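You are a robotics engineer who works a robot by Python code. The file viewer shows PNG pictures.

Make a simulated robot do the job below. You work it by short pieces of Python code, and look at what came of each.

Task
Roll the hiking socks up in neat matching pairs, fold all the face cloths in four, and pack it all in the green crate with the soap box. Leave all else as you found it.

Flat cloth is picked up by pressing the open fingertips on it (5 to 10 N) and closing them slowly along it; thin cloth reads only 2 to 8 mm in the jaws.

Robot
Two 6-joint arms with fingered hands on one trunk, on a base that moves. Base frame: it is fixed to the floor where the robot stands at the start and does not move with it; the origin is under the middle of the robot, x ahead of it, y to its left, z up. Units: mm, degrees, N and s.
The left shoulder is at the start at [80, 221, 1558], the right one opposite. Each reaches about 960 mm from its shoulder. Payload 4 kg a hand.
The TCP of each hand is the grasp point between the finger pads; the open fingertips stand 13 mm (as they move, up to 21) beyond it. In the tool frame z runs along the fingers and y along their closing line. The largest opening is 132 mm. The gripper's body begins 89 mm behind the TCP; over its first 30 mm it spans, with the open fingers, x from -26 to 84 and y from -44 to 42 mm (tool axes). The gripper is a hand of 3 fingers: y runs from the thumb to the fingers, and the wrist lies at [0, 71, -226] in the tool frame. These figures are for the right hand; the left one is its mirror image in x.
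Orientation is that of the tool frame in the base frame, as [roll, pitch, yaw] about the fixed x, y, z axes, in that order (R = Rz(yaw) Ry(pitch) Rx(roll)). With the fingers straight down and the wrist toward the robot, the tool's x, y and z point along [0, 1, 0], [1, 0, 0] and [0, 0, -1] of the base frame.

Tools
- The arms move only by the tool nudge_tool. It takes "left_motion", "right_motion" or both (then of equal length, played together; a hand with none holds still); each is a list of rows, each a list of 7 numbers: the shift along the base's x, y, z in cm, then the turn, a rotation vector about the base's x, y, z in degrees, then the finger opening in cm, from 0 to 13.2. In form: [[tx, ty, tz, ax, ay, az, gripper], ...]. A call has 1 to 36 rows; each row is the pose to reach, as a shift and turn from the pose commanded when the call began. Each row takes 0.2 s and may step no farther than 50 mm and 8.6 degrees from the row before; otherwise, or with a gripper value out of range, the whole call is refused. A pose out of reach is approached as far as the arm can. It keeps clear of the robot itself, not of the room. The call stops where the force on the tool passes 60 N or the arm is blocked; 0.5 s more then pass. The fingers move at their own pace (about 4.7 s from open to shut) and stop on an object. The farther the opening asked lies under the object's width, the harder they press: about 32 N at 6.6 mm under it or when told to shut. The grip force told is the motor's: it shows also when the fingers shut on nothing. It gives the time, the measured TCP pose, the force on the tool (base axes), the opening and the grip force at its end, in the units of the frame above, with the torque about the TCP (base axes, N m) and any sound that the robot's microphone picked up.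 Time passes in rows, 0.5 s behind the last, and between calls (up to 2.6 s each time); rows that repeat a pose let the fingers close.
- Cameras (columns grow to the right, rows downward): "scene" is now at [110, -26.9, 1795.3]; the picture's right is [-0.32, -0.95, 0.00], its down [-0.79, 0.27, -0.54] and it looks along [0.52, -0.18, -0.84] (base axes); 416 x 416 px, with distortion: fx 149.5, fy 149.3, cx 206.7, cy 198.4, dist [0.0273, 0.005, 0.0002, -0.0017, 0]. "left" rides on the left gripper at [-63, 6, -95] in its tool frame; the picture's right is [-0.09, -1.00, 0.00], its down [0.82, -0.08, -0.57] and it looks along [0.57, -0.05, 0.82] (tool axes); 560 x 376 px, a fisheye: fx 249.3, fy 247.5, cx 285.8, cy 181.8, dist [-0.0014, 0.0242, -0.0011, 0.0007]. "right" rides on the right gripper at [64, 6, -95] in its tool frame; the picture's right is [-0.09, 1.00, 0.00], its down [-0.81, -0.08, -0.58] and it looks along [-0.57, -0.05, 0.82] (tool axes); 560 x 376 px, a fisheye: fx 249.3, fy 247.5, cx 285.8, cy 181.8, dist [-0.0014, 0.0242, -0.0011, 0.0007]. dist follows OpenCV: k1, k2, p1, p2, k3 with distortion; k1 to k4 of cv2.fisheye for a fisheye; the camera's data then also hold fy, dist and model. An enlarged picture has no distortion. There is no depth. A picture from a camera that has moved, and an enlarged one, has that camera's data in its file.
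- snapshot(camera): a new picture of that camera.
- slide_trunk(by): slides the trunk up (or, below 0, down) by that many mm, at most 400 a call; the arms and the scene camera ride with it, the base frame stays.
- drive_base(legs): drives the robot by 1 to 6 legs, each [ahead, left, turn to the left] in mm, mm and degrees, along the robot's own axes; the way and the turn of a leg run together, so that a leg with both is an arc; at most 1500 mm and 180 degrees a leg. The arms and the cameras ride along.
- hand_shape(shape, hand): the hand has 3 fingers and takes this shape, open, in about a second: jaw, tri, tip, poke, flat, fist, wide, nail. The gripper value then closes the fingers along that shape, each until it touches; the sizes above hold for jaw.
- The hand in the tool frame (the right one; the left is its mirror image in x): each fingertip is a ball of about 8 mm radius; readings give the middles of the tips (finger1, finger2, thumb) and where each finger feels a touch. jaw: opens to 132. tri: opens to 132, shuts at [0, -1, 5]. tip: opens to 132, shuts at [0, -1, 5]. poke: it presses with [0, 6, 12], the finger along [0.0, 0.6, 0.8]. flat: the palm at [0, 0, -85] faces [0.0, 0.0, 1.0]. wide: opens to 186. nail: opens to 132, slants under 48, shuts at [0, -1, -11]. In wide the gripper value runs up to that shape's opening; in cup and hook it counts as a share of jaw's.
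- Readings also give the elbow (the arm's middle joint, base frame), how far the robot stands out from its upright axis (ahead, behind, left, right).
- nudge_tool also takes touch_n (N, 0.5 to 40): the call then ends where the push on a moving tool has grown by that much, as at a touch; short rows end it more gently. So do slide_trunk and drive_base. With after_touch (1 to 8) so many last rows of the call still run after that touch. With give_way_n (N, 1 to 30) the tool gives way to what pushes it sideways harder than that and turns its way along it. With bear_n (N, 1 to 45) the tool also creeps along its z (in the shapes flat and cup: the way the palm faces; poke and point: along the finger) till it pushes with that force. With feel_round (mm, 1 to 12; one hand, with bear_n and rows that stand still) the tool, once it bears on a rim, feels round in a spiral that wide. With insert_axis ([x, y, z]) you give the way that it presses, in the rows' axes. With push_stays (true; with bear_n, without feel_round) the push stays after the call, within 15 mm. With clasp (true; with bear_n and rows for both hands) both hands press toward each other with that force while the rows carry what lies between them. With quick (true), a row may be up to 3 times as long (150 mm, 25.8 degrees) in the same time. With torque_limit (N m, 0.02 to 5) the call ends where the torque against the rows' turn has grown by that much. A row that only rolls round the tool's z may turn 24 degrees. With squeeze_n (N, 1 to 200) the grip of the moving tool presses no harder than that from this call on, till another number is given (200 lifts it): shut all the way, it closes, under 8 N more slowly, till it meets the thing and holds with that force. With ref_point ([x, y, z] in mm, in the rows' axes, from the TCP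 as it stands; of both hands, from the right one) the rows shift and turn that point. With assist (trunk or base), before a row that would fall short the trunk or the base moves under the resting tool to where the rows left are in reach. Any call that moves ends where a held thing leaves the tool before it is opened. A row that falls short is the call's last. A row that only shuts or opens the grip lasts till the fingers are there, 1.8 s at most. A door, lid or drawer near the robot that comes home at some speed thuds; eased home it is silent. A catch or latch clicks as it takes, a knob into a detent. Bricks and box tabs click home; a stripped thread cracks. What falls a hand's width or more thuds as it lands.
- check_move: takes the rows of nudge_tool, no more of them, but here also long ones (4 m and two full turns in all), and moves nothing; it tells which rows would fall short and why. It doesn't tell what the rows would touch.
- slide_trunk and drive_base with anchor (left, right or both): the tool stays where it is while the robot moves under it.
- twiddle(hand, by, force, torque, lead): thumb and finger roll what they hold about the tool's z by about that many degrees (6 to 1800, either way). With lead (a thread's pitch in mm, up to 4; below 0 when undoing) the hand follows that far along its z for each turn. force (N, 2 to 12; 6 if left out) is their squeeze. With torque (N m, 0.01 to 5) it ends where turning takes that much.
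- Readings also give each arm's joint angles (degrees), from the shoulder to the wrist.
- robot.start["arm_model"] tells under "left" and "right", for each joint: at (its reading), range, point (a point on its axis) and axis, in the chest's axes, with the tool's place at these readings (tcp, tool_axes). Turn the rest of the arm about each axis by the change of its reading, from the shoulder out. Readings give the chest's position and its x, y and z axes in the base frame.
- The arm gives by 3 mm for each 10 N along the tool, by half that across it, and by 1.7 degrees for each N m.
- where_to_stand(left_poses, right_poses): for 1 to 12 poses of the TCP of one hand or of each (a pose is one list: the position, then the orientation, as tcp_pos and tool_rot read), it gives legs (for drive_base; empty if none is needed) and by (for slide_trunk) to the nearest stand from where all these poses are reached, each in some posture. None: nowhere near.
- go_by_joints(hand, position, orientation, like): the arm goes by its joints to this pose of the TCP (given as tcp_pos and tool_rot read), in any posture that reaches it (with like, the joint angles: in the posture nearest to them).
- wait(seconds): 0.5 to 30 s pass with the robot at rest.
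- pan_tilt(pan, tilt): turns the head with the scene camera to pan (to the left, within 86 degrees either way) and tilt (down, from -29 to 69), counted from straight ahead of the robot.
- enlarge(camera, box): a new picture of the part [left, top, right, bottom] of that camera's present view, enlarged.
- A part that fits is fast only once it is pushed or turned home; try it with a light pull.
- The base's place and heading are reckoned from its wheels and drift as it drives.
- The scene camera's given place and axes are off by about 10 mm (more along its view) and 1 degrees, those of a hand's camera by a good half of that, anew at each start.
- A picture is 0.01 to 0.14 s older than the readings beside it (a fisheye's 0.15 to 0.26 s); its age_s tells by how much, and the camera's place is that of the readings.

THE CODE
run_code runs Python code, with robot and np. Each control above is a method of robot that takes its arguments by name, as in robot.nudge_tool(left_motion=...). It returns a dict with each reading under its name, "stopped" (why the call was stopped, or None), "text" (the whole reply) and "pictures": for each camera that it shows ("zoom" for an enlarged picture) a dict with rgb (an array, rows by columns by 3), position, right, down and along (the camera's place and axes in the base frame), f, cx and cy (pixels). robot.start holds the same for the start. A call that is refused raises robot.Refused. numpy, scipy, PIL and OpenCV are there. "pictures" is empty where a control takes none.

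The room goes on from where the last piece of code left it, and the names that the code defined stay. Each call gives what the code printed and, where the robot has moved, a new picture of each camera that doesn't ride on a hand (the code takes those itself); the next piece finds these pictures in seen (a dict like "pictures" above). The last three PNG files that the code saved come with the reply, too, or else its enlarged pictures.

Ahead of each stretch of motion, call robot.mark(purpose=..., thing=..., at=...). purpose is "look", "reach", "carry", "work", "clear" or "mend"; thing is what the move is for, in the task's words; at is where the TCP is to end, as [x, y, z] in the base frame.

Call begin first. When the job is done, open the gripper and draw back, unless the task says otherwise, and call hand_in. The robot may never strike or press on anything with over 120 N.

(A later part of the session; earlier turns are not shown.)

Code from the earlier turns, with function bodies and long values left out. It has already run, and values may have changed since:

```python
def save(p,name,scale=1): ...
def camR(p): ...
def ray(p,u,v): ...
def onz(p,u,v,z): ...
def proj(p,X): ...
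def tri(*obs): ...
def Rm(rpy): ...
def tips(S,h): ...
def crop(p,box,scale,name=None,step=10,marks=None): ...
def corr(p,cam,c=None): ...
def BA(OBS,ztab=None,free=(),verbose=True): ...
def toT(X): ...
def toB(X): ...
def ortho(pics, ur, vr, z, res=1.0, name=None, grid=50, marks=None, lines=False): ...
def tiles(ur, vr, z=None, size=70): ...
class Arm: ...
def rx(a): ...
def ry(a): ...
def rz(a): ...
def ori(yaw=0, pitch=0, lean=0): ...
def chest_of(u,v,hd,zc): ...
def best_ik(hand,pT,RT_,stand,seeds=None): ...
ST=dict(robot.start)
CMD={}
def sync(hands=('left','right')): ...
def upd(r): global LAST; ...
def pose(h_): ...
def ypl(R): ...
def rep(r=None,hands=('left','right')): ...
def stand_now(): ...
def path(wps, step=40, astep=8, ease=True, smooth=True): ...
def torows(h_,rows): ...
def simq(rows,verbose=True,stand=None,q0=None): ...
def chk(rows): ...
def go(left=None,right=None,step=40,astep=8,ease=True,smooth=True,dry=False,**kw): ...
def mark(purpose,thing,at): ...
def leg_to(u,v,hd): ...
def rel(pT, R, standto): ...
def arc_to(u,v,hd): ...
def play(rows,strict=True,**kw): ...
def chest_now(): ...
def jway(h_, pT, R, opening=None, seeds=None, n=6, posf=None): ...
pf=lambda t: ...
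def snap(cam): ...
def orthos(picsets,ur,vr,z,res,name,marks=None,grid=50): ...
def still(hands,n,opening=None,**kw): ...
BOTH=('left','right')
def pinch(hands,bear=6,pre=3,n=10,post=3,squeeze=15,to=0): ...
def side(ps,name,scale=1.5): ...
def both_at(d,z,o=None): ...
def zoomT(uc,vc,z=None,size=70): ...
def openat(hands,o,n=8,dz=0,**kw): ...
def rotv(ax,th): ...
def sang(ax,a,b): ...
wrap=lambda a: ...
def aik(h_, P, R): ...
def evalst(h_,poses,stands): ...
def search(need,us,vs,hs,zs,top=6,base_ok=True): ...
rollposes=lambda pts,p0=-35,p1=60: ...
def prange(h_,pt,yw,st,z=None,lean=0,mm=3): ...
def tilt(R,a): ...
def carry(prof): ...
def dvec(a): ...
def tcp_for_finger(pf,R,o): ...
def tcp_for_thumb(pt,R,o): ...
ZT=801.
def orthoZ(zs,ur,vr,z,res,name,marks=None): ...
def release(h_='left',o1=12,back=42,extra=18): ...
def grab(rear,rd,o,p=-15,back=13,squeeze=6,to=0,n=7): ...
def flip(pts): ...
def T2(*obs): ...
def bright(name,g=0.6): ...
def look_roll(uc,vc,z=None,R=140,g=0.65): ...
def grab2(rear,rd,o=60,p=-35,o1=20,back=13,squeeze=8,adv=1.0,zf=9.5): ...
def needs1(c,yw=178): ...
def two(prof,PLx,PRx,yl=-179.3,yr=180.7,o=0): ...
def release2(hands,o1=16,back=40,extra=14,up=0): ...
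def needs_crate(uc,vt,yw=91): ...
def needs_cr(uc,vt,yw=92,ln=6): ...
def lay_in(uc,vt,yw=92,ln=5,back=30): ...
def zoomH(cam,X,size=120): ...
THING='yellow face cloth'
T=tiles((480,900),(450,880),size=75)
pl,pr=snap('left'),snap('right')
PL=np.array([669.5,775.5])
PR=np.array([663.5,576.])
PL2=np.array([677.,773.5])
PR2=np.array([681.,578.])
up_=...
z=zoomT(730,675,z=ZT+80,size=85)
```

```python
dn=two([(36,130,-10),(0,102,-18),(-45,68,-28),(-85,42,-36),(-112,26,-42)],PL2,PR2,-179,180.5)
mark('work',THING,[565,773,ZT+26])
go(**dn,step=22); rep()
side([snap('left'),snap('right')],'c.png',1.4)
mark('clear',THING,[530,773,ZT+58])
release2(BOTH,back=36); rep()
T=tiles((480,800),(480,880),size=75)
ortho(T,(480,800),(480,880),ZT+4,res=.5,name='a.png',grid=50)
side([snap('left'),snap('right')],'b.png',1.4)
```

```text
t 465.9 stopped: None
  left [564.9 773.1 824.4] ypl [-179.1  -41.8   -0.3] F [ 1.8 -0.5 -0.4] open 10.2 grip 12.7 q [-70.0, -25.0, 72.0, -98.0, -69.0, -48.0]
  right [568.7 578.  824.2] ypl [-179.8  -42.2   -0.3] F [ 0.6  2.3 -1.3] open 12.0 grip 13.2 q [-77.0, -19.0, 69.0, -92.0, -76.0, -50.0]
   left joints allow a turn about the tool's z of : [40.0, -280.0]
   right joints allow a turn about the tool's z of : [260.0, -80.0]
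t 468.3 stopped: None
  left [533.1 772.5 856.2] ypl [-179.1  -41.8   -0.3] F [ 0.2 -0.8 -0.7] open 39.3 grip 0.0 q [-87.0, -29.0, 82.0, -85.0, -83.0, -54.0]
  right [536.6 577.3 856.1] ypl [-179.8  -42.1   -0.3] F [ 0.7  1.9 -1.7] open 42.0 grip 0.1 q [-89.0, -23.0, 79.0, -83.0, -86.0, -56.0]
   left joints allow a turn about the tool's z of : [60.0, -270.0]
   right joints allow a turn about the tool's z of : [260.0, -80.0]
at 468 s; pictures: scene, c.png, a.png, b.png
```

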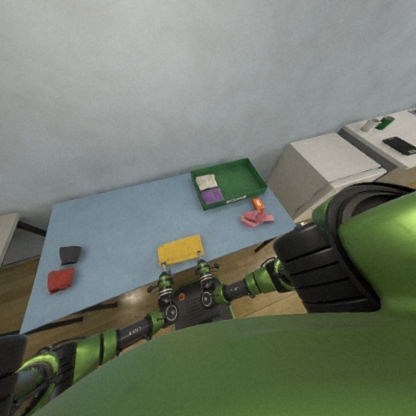

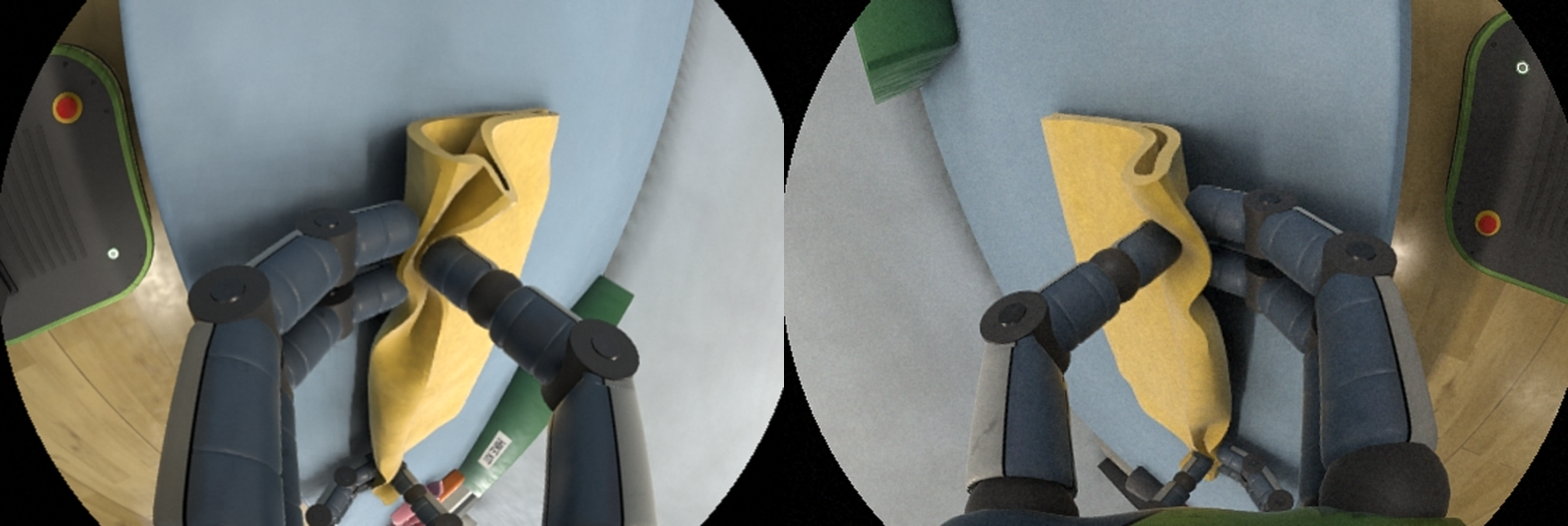

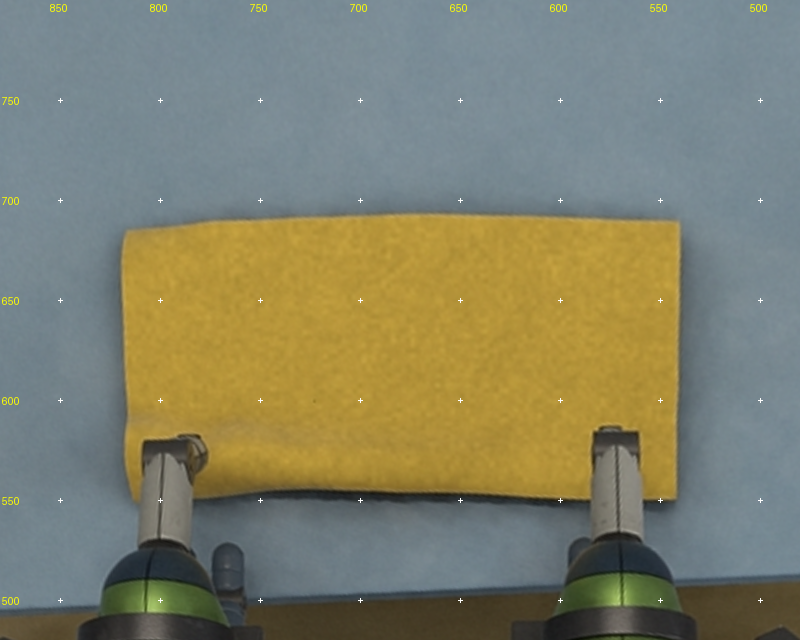

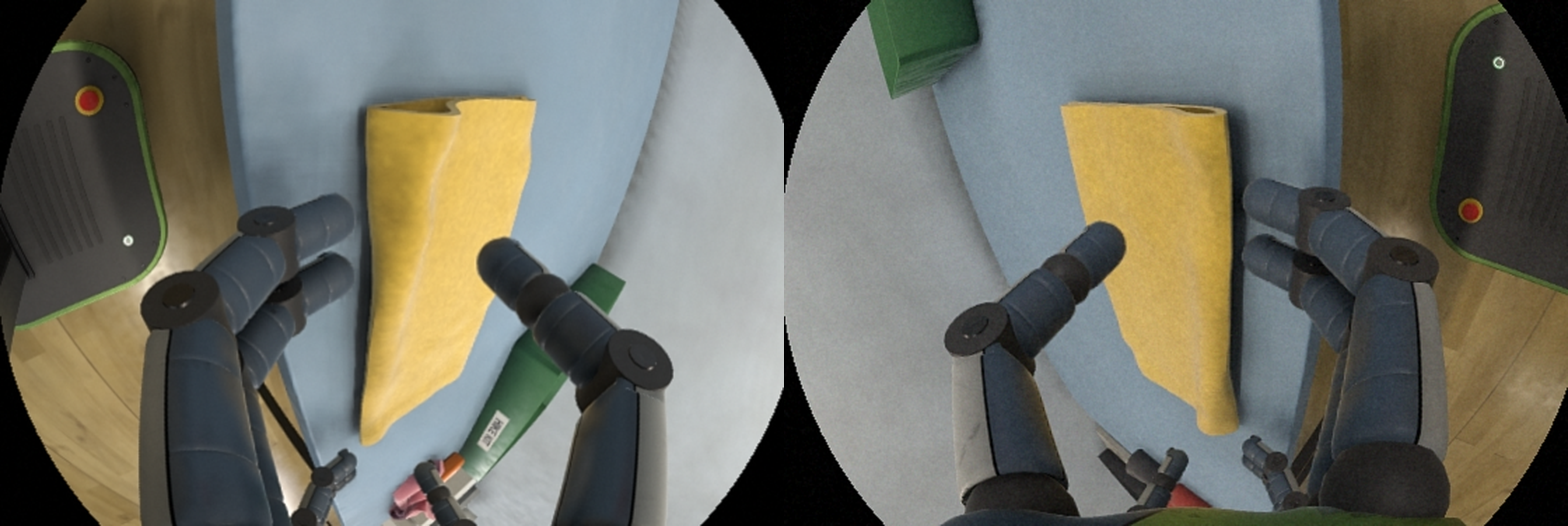

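```python
T=tiles((820,1230),(-80,500),size=60)
ortho(T,(820,1230),(-80,500),ZT+12,res=.55,name='a.png',grid=50)
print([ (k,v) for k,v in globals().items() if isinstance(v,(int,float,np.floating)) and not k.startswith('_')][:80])
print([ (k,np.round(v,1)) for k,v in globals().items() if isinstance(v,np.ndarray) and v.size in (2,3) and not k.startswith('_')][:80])
```

```text
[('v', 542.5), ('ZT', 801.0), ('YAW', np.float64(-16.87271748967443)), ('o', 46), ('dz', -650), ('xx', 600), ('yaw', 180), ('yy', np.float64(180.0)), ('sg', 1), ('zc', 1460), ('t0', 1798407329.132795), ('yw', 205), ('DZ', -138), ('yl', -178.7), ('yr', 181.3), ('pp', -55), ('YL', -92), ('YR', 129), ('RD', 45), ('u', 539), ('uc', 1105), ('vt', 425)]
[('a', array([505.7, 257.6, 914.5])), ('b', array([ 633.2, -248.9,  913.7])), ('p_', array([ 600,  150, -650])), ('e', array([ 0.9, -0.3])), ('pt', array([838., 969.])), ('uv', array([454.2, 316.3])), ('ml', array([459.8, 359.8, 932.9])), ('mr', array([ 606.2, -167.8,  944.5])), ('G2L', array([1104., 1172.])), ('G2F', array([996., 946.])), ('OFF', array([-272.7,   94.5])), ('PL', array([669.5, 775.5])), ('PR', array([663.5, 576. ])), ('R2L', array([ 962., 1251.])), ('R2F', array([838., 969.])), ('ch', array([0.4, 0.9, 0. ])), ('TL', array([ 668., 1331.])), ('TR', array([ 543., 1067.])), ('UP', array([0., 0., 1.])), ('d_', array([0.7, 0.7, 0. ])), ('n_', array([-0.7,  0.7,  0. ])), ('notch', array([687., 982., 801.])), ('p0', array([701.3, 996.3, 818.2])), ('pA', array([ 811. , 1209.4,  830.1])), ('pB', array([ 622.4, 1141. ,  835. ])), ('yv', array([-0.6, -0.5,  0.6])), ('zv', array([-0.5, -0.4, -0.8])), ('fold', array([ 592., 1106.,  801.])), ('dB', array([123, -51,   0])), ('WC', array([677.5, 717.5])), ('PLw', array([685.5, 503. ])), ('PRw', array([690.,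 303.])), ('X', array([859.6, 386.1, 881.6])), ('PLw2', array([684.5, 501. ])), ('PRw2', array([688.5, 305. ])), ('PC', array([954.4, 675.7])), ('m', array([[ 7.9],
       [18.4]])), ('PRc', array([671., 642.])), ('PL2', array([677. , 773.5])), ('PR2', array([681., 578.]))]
at 468 s; pictures: a.png
```

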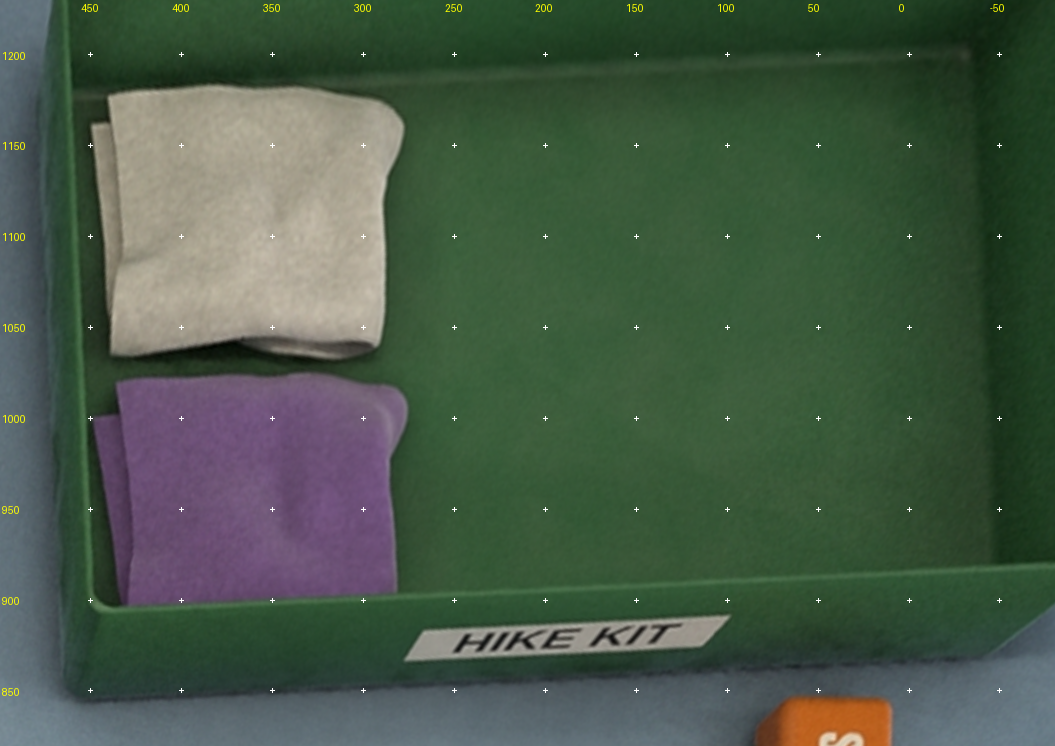

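```python
vc=677.; uc0=611.
WR=jway('right',[uc0,vc,ZT+62],ori(89,0),56,n=6,posf=lambda t:t**1.3)
WR=[(w[0]+[0,0,28*np.sin(np.pi*(i+1)/len(WR))],w[1],w[2]) for i,w in enumerate(WR)]+[([uc0,vc,ZT+23],ori(89,0),56)]
print([(np.round(w[0]),np.round(ypl(w[1]))) for w in WR])
L0=CMD['left'][0]
WL=[([550,810,ZT+85],ori(-174,-37),41),([570,vc+175,ZT+115],ori(-166,-29),41),([600,vc+230,ZT+170],ori(-152,-17),41),([630,vc+280,ZT+220],ori(-137,-5),41)]
WL+= [WL[-1]]*(len(WR)-len(WL))
rows=go(left=WL,right=WR,step=36,dry=True)
print([round(np.linalg.norm(a[0]-b[0])) for a,b in zip(rows['left'],rows['right'])])
```

```text
[(array([544., 587., 873.]), array([161., -36.,  -6.])), (array([555., 602., 884.]), array([144., -28.,  -9.])), (array([567., 618., 888.]), array([129., -21.,  -9.])), (array([581., 636., 885.]), array([115., -13.,  -8.])), (array([595., 656., 876.]), array([102.,  -6.,  -5.])), (array([611., 677., 863.]), array([89., -0.,  0.])), (array([611., 677., 824.]), array([89., -0.,  0.]))]
left 16 margins [25, 33, 30, 29, 28, 29, 30, 26, 24, 23, 23, 23, 23, 23, 23, 23] end q [   5.  -20.  124.  -27.  -68. -141.] max dq 18
right 16 margins [21, 24, 25, 22, 20, 17, 15, 13, 11, 9, 8, 7, 6, 6, 10, 14] end q [ -47.   13.   57.  -25. -101.  -38.] max dq 7
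every row is in reach
left fingertips at the last pose, as now bent (base frame): [[851.0, 732.0, 1011.0], [861.0, 710.0, 1010.0], [907.0, 746.0, 1017.0]]
right fingertips at the last pose, as now bent (base frame): [[778.0, 502.0, 816.0], [801.0, 494.0, 816.0], [772.0, 442.0, 817.0]]
[201, 213, 225, 238, 251, 269, 290, 311, 335, 352, 346, 339, 330, 321, 333, 343]
at 468 s; pictures: scene
```

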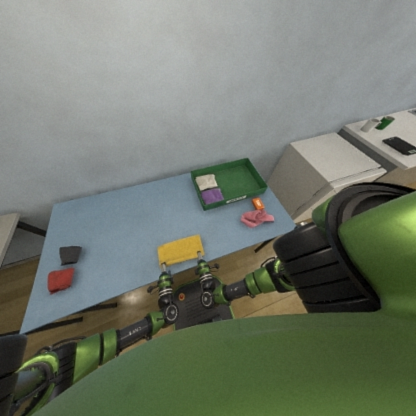

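```python
mark('reach',THING,[uc0,vc,ZT+23])
go(left=WL,right=WR,step=36); rep()
p0_=snap('right')
mark('work',THING,[uc0,vc,ZT+16])
pinch(['right'],bear=7,pre=4,n=9,post=1,squeeze=15); CMD['right'][2]=0; rep(hands=['right'])
side([p0_,snap('right')],'b.png',1.4)
z=zoomT(620,680,size=80); save(z,'a.png',1.4)
```

```text
t 472.2 stopped: None
  left [ 630.8  957.3 1018.9] ypl [-137.4   -5.1   -0.3] F [ 0.3 -1.  -0.1] open 39.6 grip 0.1 q [5.0, -21.0, 124.0, -27.0, -67.0, -141.0]
  right [610.9 677.6 821.8] ypl [89.  -0.2  0.1] F [ 1.  -0.6  0.7] open 55.5 grip 0.1 q [-48.0, 12.0, 57.0, -25.0, -102.0, -38.0]
   left joints allow a turn about the tool's z of : [20.0, -70.0]
   right joints allow a turn about the tool's z of : [220.0, -130.0]
t 477.0 stopped: None
  right [611.3 678.1 817.6] ypl [89.1 -0.1  0.1] F [1.1 0.1 7.8] open 15.3 grip 14.9 q [-48.0, 13.0, 56.0, -25.0, -100.0, -37.0]
   left_mean force : [0.21, -0.96, -0.34]
   right_mean force : [0.58, -0.44, 5.89]
   right joints allow a turn about the tool's z of : [220.0, -130.0]
at 477 s; pictures: scene, b.png, a.png
```

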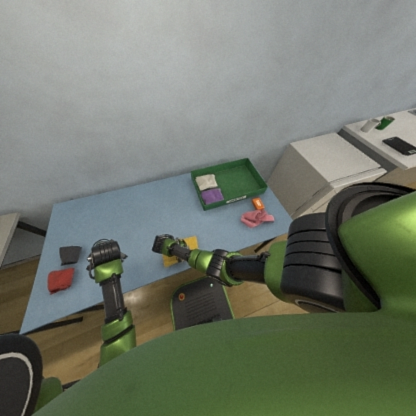

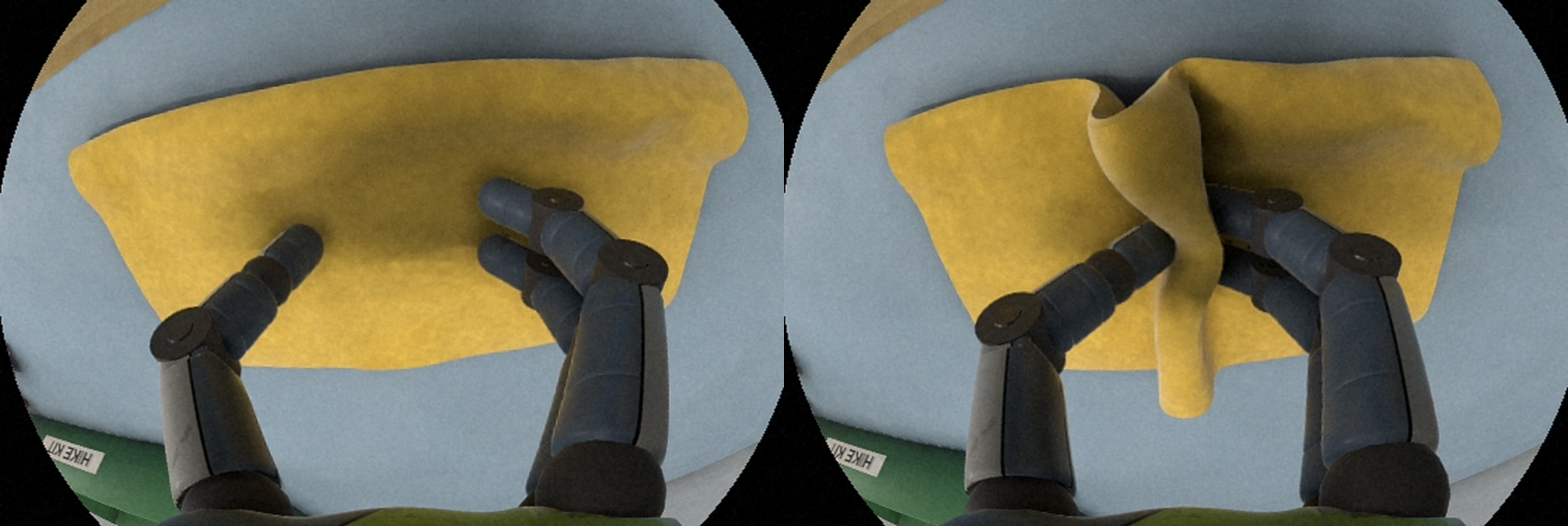

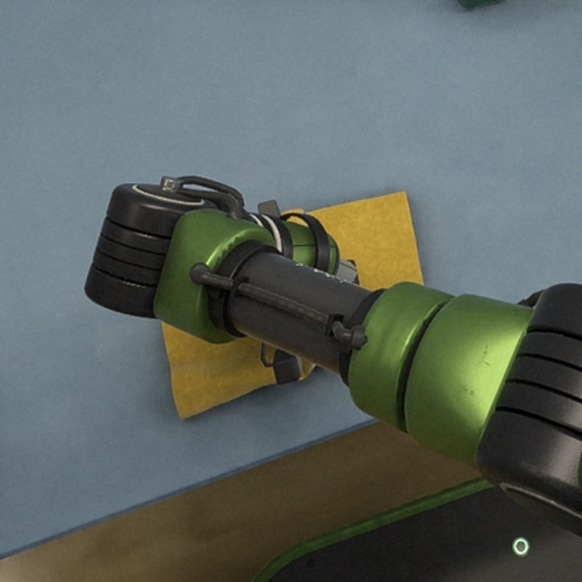

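```python
W=[([612,678,ZT+50],ori(89,3),0),([620,676,ZT+110],ori(89.5,12),0),([660,672,ZT+170],ori(90,24),0),([750,666,ZT+220],ori(91,34),0),([857,661,ZT+250],ori(91,40),0)]
rows=go(right=W,step=30,dry=True)
uc,vt=1108,215
need=[([uc,vt,ZT+170],ori(92,43,3)),([uc,vt-2,ZT+138],ori(92,45,5)),([uc+3,vt-107,ZT+58],ori(92,47,5)),([uc+4,vt-70,ZT+34],ori(92,47,5)),([uc+4,vt-118,ZT+72],ori(92,47,5))]
print(np.round(evalst('right',need,[(495,198,1.6,1480),(495,198,1.6,1520),(470,198,1.6,1480),(495,230,1.6,1480)])[1],1))
mark('work',THING,[857,661,ZT+250])
go(right=W,step=30); rep(hands=['right'])
side([snap('left'),snap('right')],'b.png',1.4)
z=zoomT(857,661,z=ZT+180,size=70); save(z,'a.png',1.4)
```

```text
right 14 margins [13, 9, 8, 7, 6, 7, 7, 7, 8, 9, 10, 11, 13, 14] end q [ -14.   27.   74.    0. -101.  -76.] max dq 11
every row is in reach
right fingertips at the last pose, as now bent (base frame): [[1002.0, 397.0, 1054.0], [1026.0, 391.0, 1054.0], [1009.0, 375.0, 1041.0]]
[[ 14.8  21.5  17.8  13.9]
 [ 20.4  25.7  23.9  19.3]
 [ 17.1  -4.    2.1  17. ]
 [  5.1 -29.4 -23.7   6.4]
 [ 21.3   5.5   8.7  20.9]]
t 480.5 stopped: None
  right [ 856.8  659.7 1048.9] ypl [90.7 39.7 -0.1] F [-0.2 -0.5 -0.7] open 11.1 grip 15.3 q [-14.0, 26.0, 75.0, -0.0, -101.0, -75.0]
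   right joints allow a turn about the tool's z of : [30.0, -90.0]
at 481 s; pictures: scene, b.png, a.png
```

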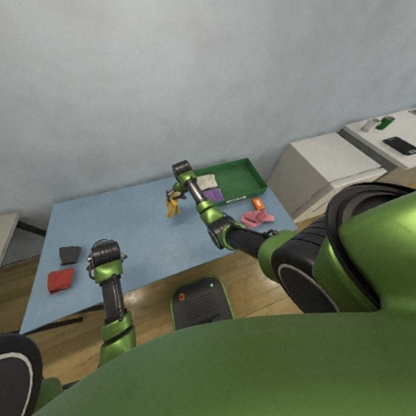

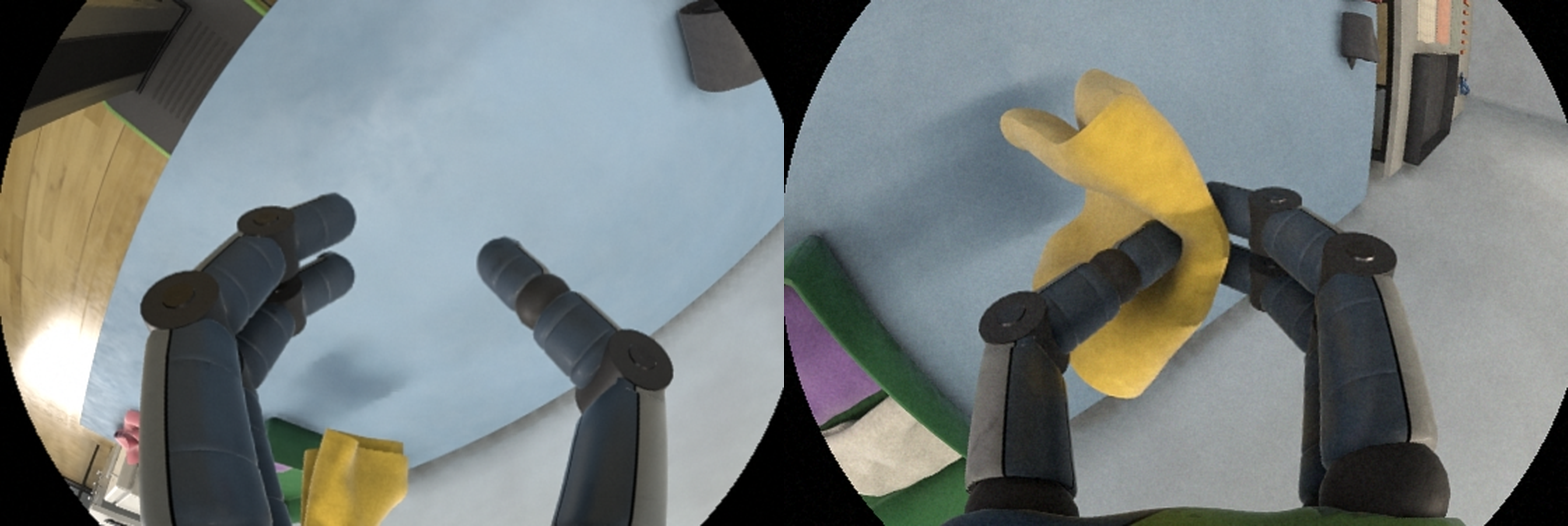

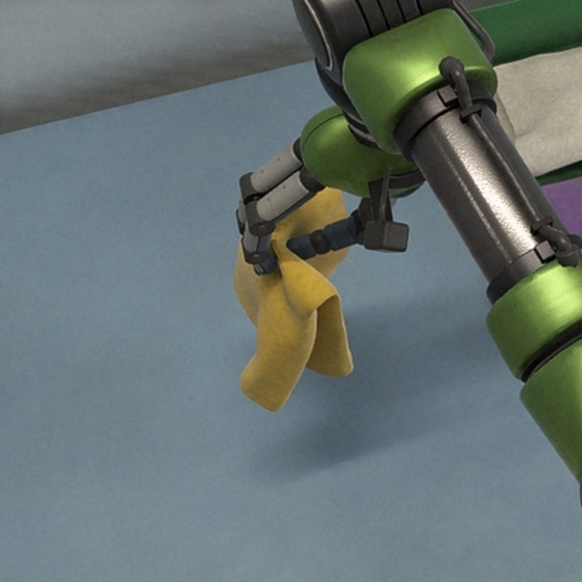

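```python
print(ST.keys() if False else [k for k in ST if 'stand' in k or 'elbow' in k])
print({k:ST[k] for k in ST if 'stand' in k or 'elbow' in k})
mark('carry',THING,[1105,215,ZT+250])
lg=arc_to(495,198,1.6); print(lg)
r=upd(robot.drive_base(legs=[lg])); sync(); CMD['right'][2]=0; print(r['stopped'],stand_now()); rep()
T=tiles((820,1230),(-100,520),size=70)
ortho(T,(820,1230),(-100,520),ZT+8,res=.6,name='a.png',grid=50)
side([snap('left'),snap('right')],'b.png',1.4)
```

```text
['left_elbow', 'right_elbow', 'stands out']
{'left_elbow': [462.0, 754.0, 1197.0], 'right_elbow': [641.0, 305.0, 1240.0], 'stands out': [660.0, 290.0, 360.0, 310.0]}
[235.77872193055674, -452.72568528233865, 0.02728251032557205]
None (np.float64(490.67177681071826), np.float64(210.68539921269513), np.float64(1.1727174896744295), 1560.1)
t 483.9 stopped: None
  left [ 876.5  520.  1019.2] ypl [-137.9   -5.2   -0.4] F [ 0.8 -1.  -0.1] open 39.6 grip 0.2 q [5.0, -21.0, 124.0, -27.0, -67.0, -141.0]
  right [1100.4  221.5 1048.4] ypl [90.1 40.1  0.3] F [ 0.2 -0.7 -0.9] open 11.1 grip 14.4 q [-14.0, 26.0, 75.0, 0.0, -101.0, -75.0]
at 486 s; pictures: scene, a.png, b.png
```

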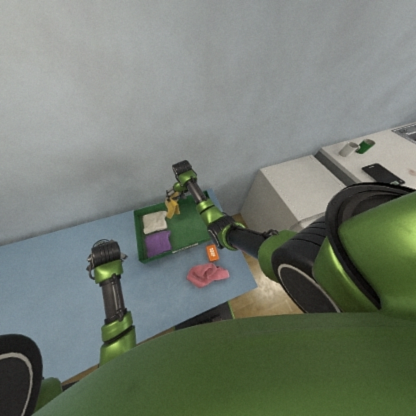

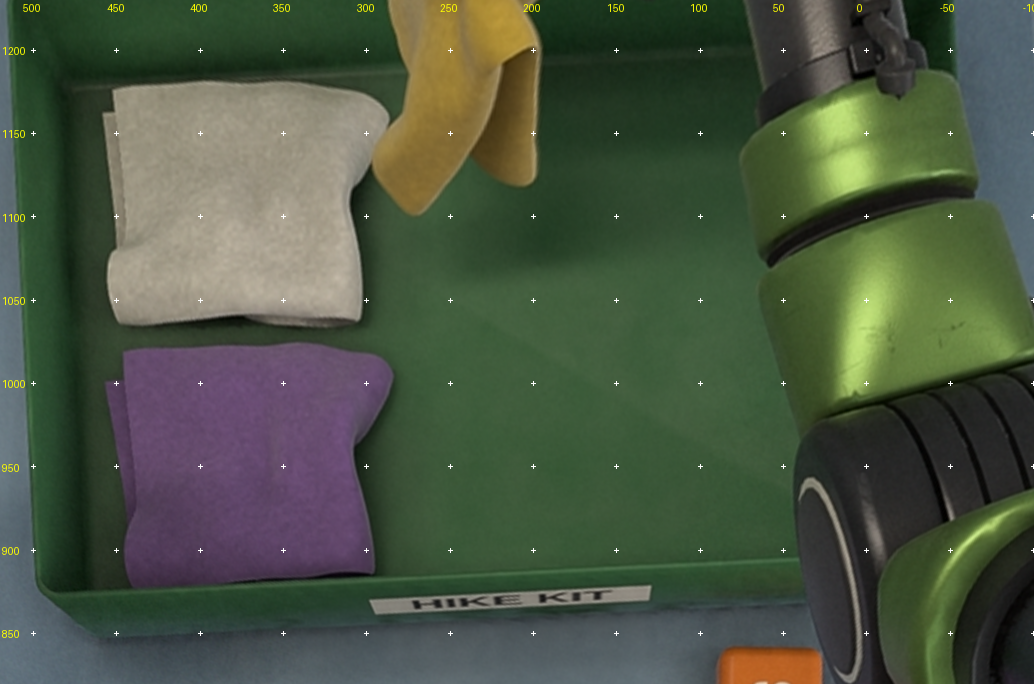

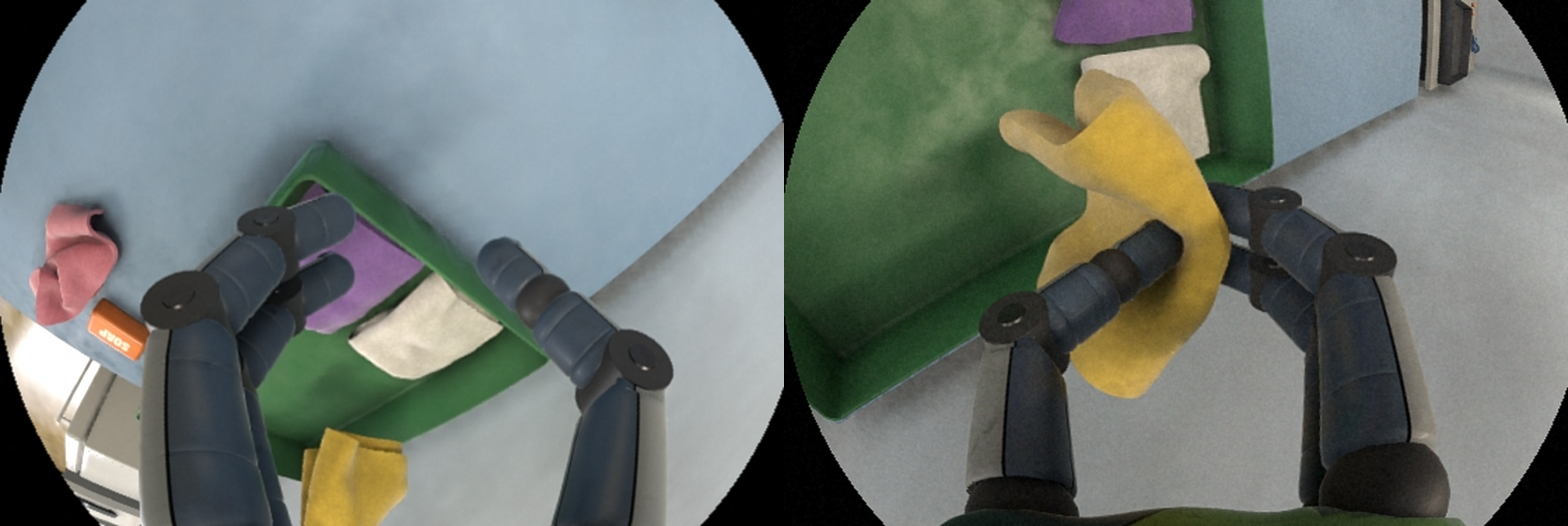

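```python
uc,vt=1103,222
mark('carry',THING,[uc+3,vt-107,ZT+58])
r=upd(robot.slide_trunk(by=-78)); sync(); CMD['right'][2]=0; print(r['stopped'],stand_now()); rep()
zz=lay_in(uc,vt)
```

```text
None (np.float64(490.3760700175891), np.float64(210.28221502092), np.float64(1.1727174896744295), 1482.2)
t 487.0 stopped: None
  left [875.7 522.3 940.9] ypl [-137.9   -5.1   -0.3] F [ 0.6  0.3 -0.4] open 39.6 grip 0.1 q [5.0, -21.0, 124.0, -27.0, -67.0, -141.0]
  right [1099.6  224.1  971.2] ypl [90.1 39.9  0.1] F [ 0.2 -0.6 -0.4] open 11.1 grip 14.7 q [-14.0, 26.0, 75.0, 0.0, -101.0, -75.0]
t 490.7 stopped: None
  right [1105.6  114.8  858.8] ypl [91.9 46.8  5.3] F [ 0.4 -0.7  0.1] open 11.1 grip 15.6 q [0.0, 32.0, 44.0, 7.0, -80.0, -96.0]
   right joints allow a turn about the tool's z of : [20.0, -70.0]
at 491 s; pictures: scene, b.png, a.png
```

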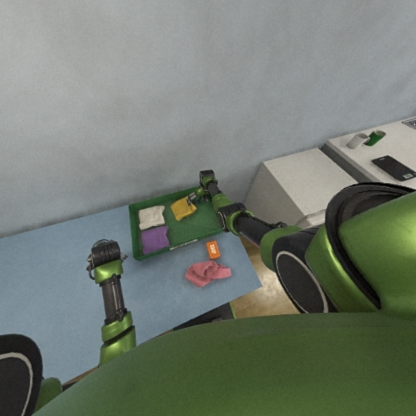

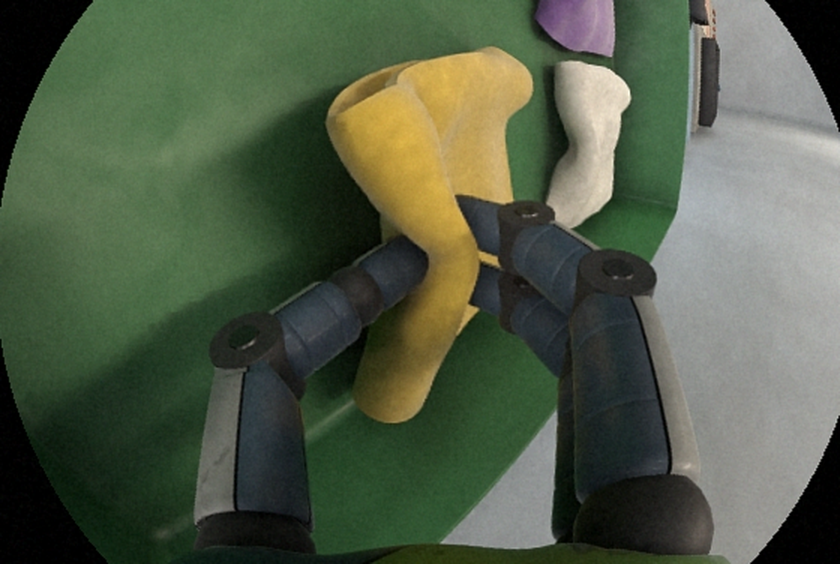

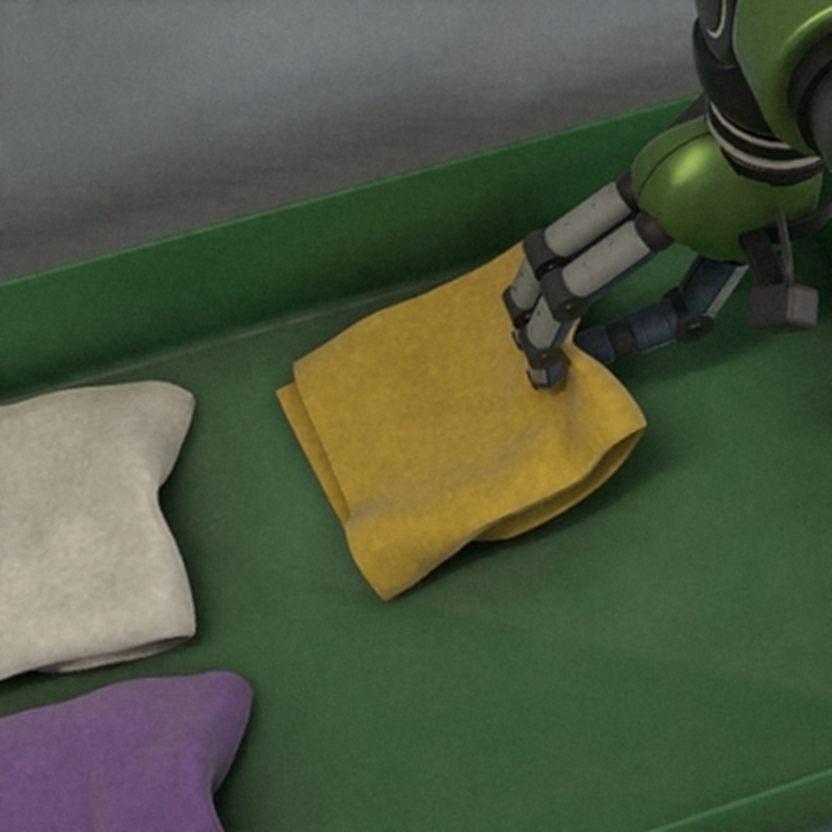

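```python
mark('carry',THING,[uc+3,vt-72,ZT+34])
go(right=[([uc+3,vt-90,ZT+43],ori(92,47,5),0),([uc+3,vt-72,ZT+34],ori(92,47,5),0)],step=14); rep(hands=['right'])
mark('clear',THING,[uc+3,vt-120,ZT+75])
release2(['right'],o1=16,back=48,up=10); rep(hands=['right'])
zz=zoomT(1090,200,z=ZT+20,size=62); save(zz,'a.png',1.6)
side([snap('right')],'b.png',1.4)
T=tiles((560,880),(-100,300),size=45)
ortho(T,(560,880),(-100,300),ZT+5,res=.4,name='c.png',grid=50)
```

```text
t 492.1 stopped: None
  right [1105.9  149.8  835.4] ypl [91.9 46.8  5.3] F [ 0.9 -1.2  1.1] open 11.1 grip 14.6 q [-3.0, 36.0, 34.0, 7.0, -73.0, -94.0]
   right joints allow a turn about the tool's z of : [10.0, -70.0]
t 493.8 stopped: None
  right [1112.2  106.9  876.5] ypl [91.9 46.8  5.3] F [ 0.2 -0.7 -0.2] open 39.6 grip 0.0 q [1.0, 32.0, 47.0, 7.0, -83.0, -97.0]
   right joints allow a turn about the tool's z of : [20.0, -70.0]
at 494 s; pictures: scene, a.png, b.png, c.png
```

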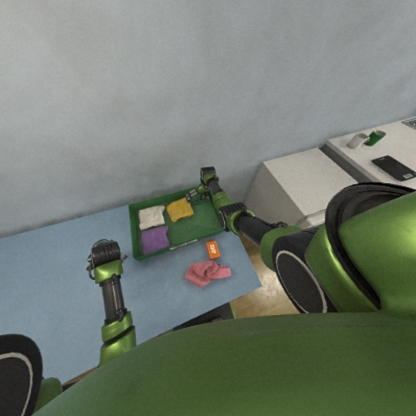

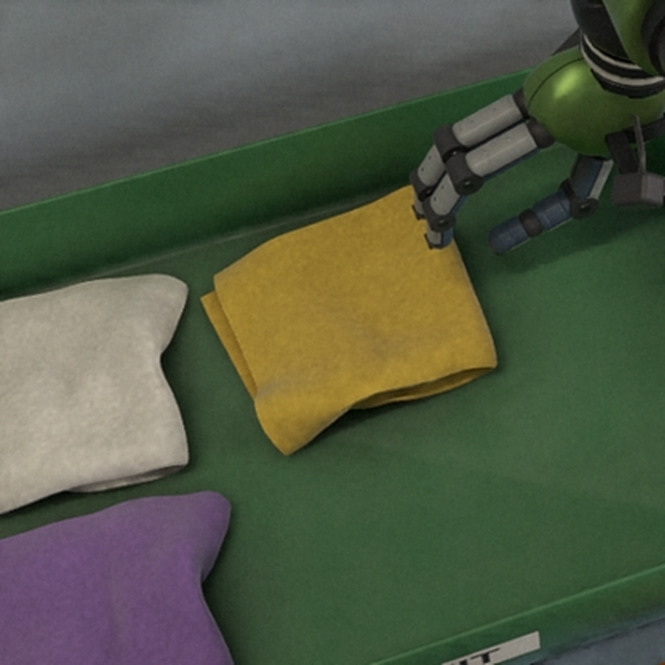

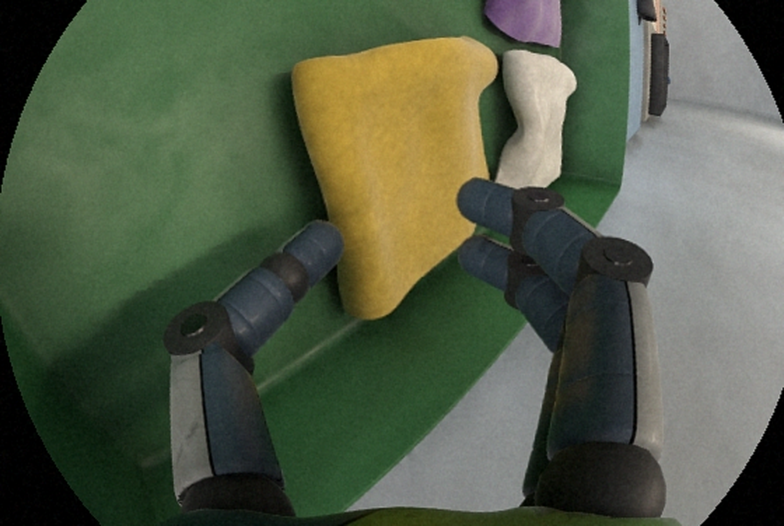

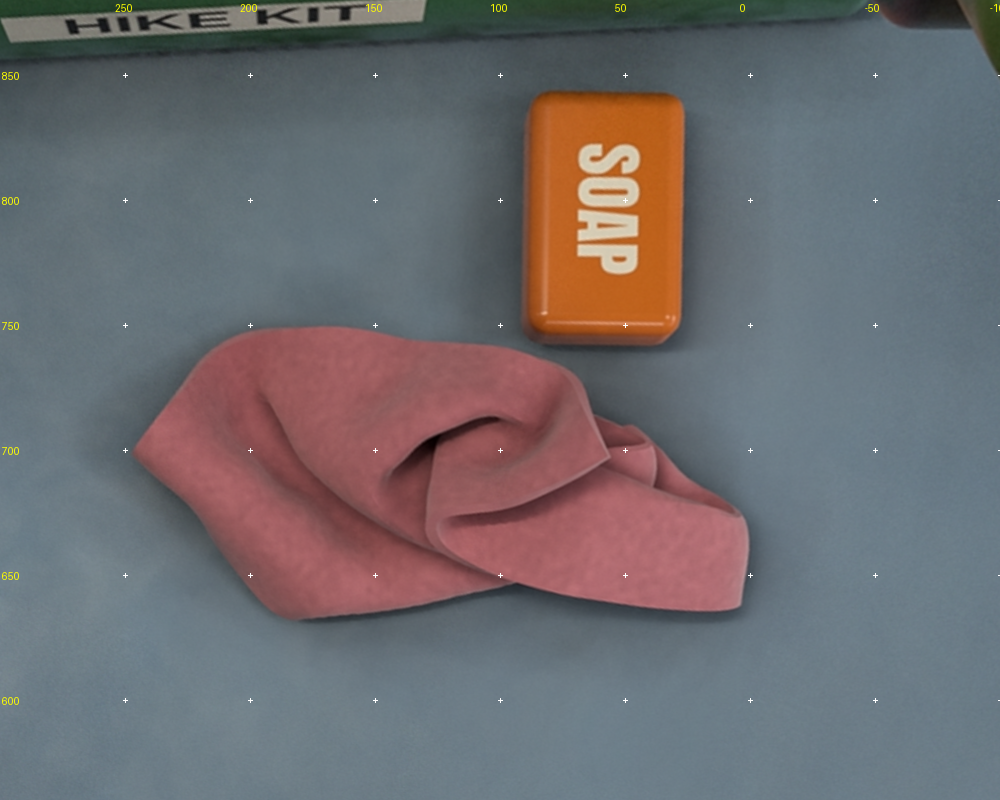

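```python
st=stand_now(); print(st)
for yw in (89,):
  for pp in (0,10,20):
    for ln in (0,-10,-20,-30):
        ps=[([788,61,ZT+20],ori(yw,pp,ln)),([788,61,ZT+90],ori(yw,pp,ln)),([850,55,ZT+135],ori(yw,pp,ln)),([1000,40,ZT+135],ori(yw,pp,ln)),([1138,30,ZT+24],ori(yw+3,pp,ln)),([1100,30,ZT+24],ori(yw+3,pp,ln))]
        print(yw,pp,ln,np.round(evalst('right',ps,[st])[1].ravel()))
for pp in (0,-10,-20,-30):
    ps=[([788,61,ZT+20],ori(179,pp)),([850,55,ZT+135],ori(179,pp)),([1138,30,ZT+24],ori(181,pp))]
    print('180',pp,np.round(evalst('right',ps,[st])[1].ravel()))
for ln in (0,-10,-20,-30):
    ps=[([788,61,ZT+20],ori(89,10,ln)),([1150,45,ZT+24],ori(181,10,ln)),([1150,45,ZT+24],ori(181,0,0))]
    print('turn',ln,np.round(evalst('right',ps,[st])[1].ravel()))
```

```text
(np.float64(490.3760700175891), np.float64(210.28221502092), np.float64(1.1727174896744295), 1482.3)
89 0 0 [ 8. -1. -4.  4. -2. 20.]
89 0 -10 [13.  4.  2. 10. 20. 33.]
89 0 -20 [16.  7.  8. 17. 30. 39.]
89 0 -30 [17.  9. 13. 24. 36. 44.]
89 10 0 [16.  6.  1.  6.  8. 25.]
89 10 -10 [23. 13.  8. 13. 25. 36.]
89 10 -20 [27. 18. 16. 20. 34. 42.]
89 10 -30 [29. 21. 21. 28. 39. 48.]
89 20 0 [24. 13.  5.  8. 10. 27.]
89 20 -10 [32. 22. 14. 15. 26. 38.]
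89 20 -20 [32. 22. 19. 23. 35. 45.]
89 20 -30 [29. 23. 19. 32. 41. 49.]
180 0 [31. 12. -3.]
180 -10 [29. 19. -1.]
180 -20 [27. 20.  4.]
180 -30 [27. 23.  1.]
turn 0 [16. -2. -1.]
turn -10 [23. -7. -1.]
turn -20 [27.  0. -1.]
turn -30 [29.  6. -1.]
at 494 s; pictures: none, as the robot has not moved
```

```python
zp1=zoomT(690,120,z=ZT+20,size=52); save(zp1,'a.png',2)
pl=snap('left'); zp2=zoomH('left',[690,120,ZT+20],size=150); save(zp2,'b.png',2)
pr=snap('right')
ortho([corr(pr,'right')],(850,1250),(-100,300),ZT+4,res=.6,name='c.png',grid=50)
```

```text
at 494 s; pictures: a.png, b.png, c.png
```

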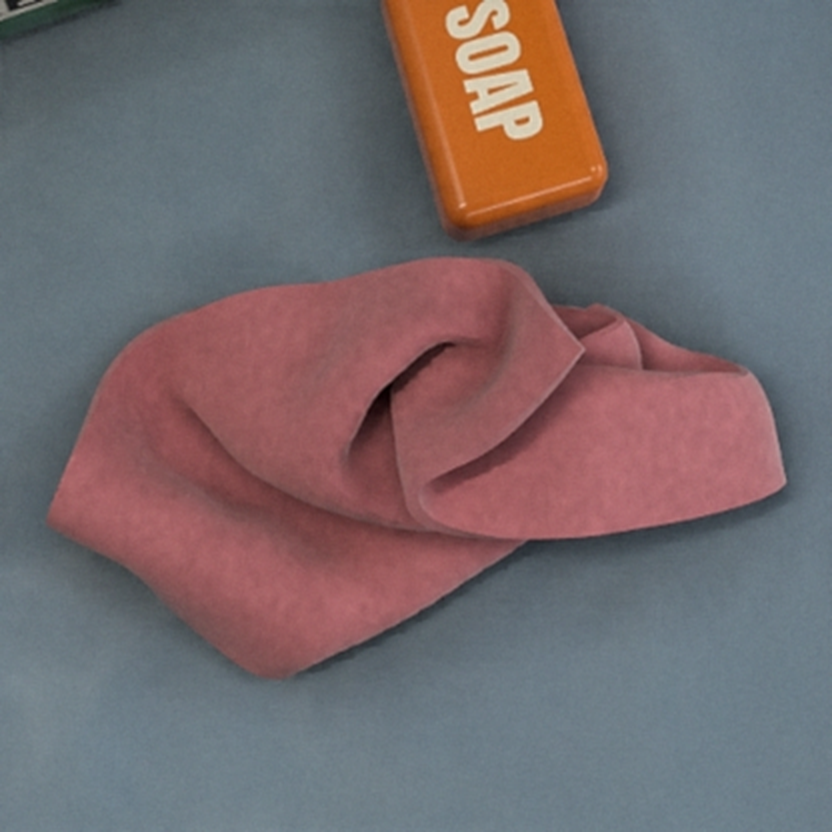

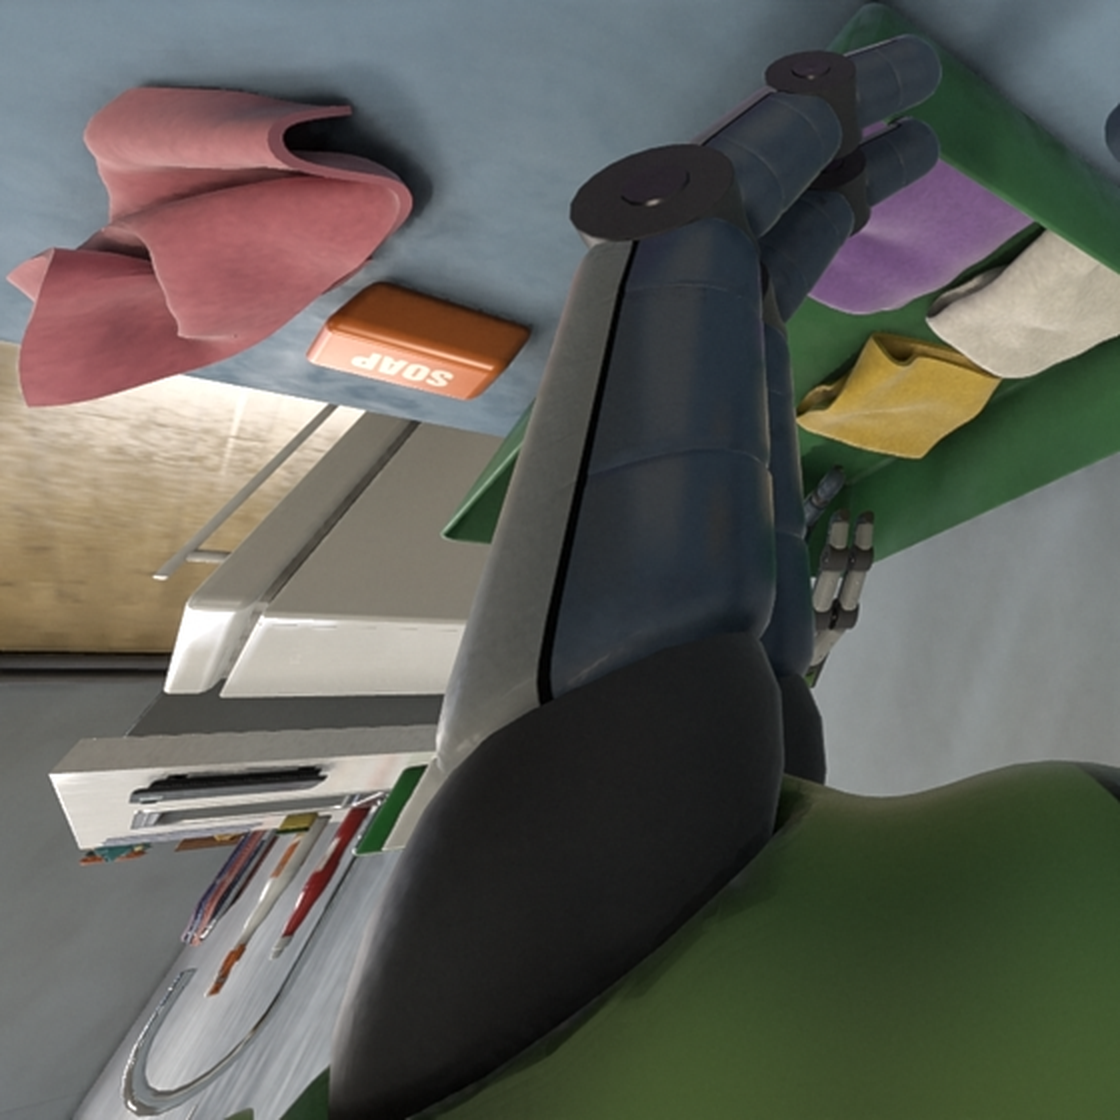

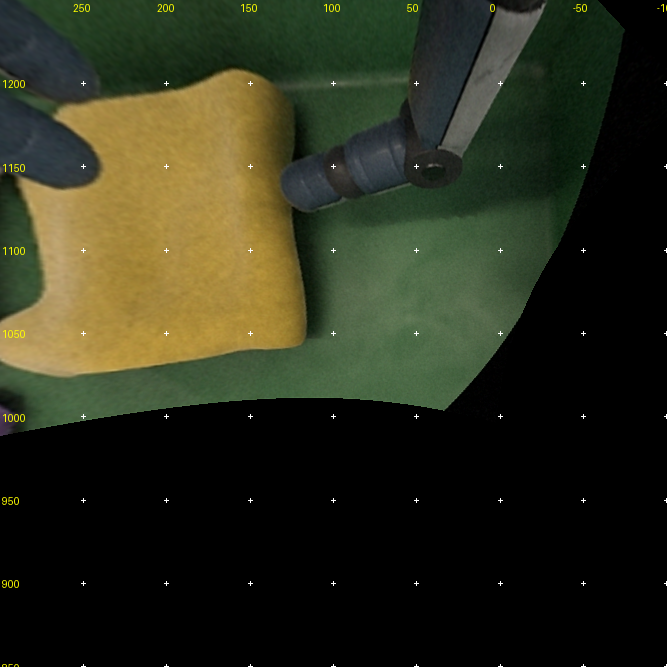

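```python
SO=np.array([788.5,61.])
Rs=ori(89,5,-11)
W=[([1085,98,ZT+128],ori(91,36,0),80),([920,70,ZT+132],ori(90,17,-12),80),([*(SO+[8,0]),ZT+100],ori(89,8,-12),80),([*SO,ZT+70],Rs,80)]
rows=go(right=W,step=38,dry=True)
mark('reach','soap box',[*SO,ZT+22])
go(right=W,step=38); rep(hands=['right'])
pr=snap('right'); side([pr],'b.png',1.6); prS1=pr
orthos([[corr(pr,'right')]],(620,880),(-60,260),ZT+30,.4,'a.png',marks=[SO],grid=25)
```

```text
right 12 margins [27, 19, 16, 14, 14, 14, 14, 13, 12, 12, 11, 12] end q [ -33.  -26.  117.  -35. -103.  -55.] max dq 17
every row is in reach
right fingertips at the last pose, as now bent (base frame): [[770.0, -140.0, 866.0], [793.0, -147.0, 870.0], [764.0, -198.0, 864.0]]
t 496.8 stopped: None
  right [787.4  61.1 871.5] ypl [ 89.    5.  -11.1] F [ 0.8  0.5 -0.6] open 80.7 grip 0.0 q [-34.0, -27.0, 118.0, -34.0, -104.0, -54.0]
   right joints allow a turn about the tool's z of : [30.0, -90.0]
at 497 s; pictures: scene, b.png, a.png
```

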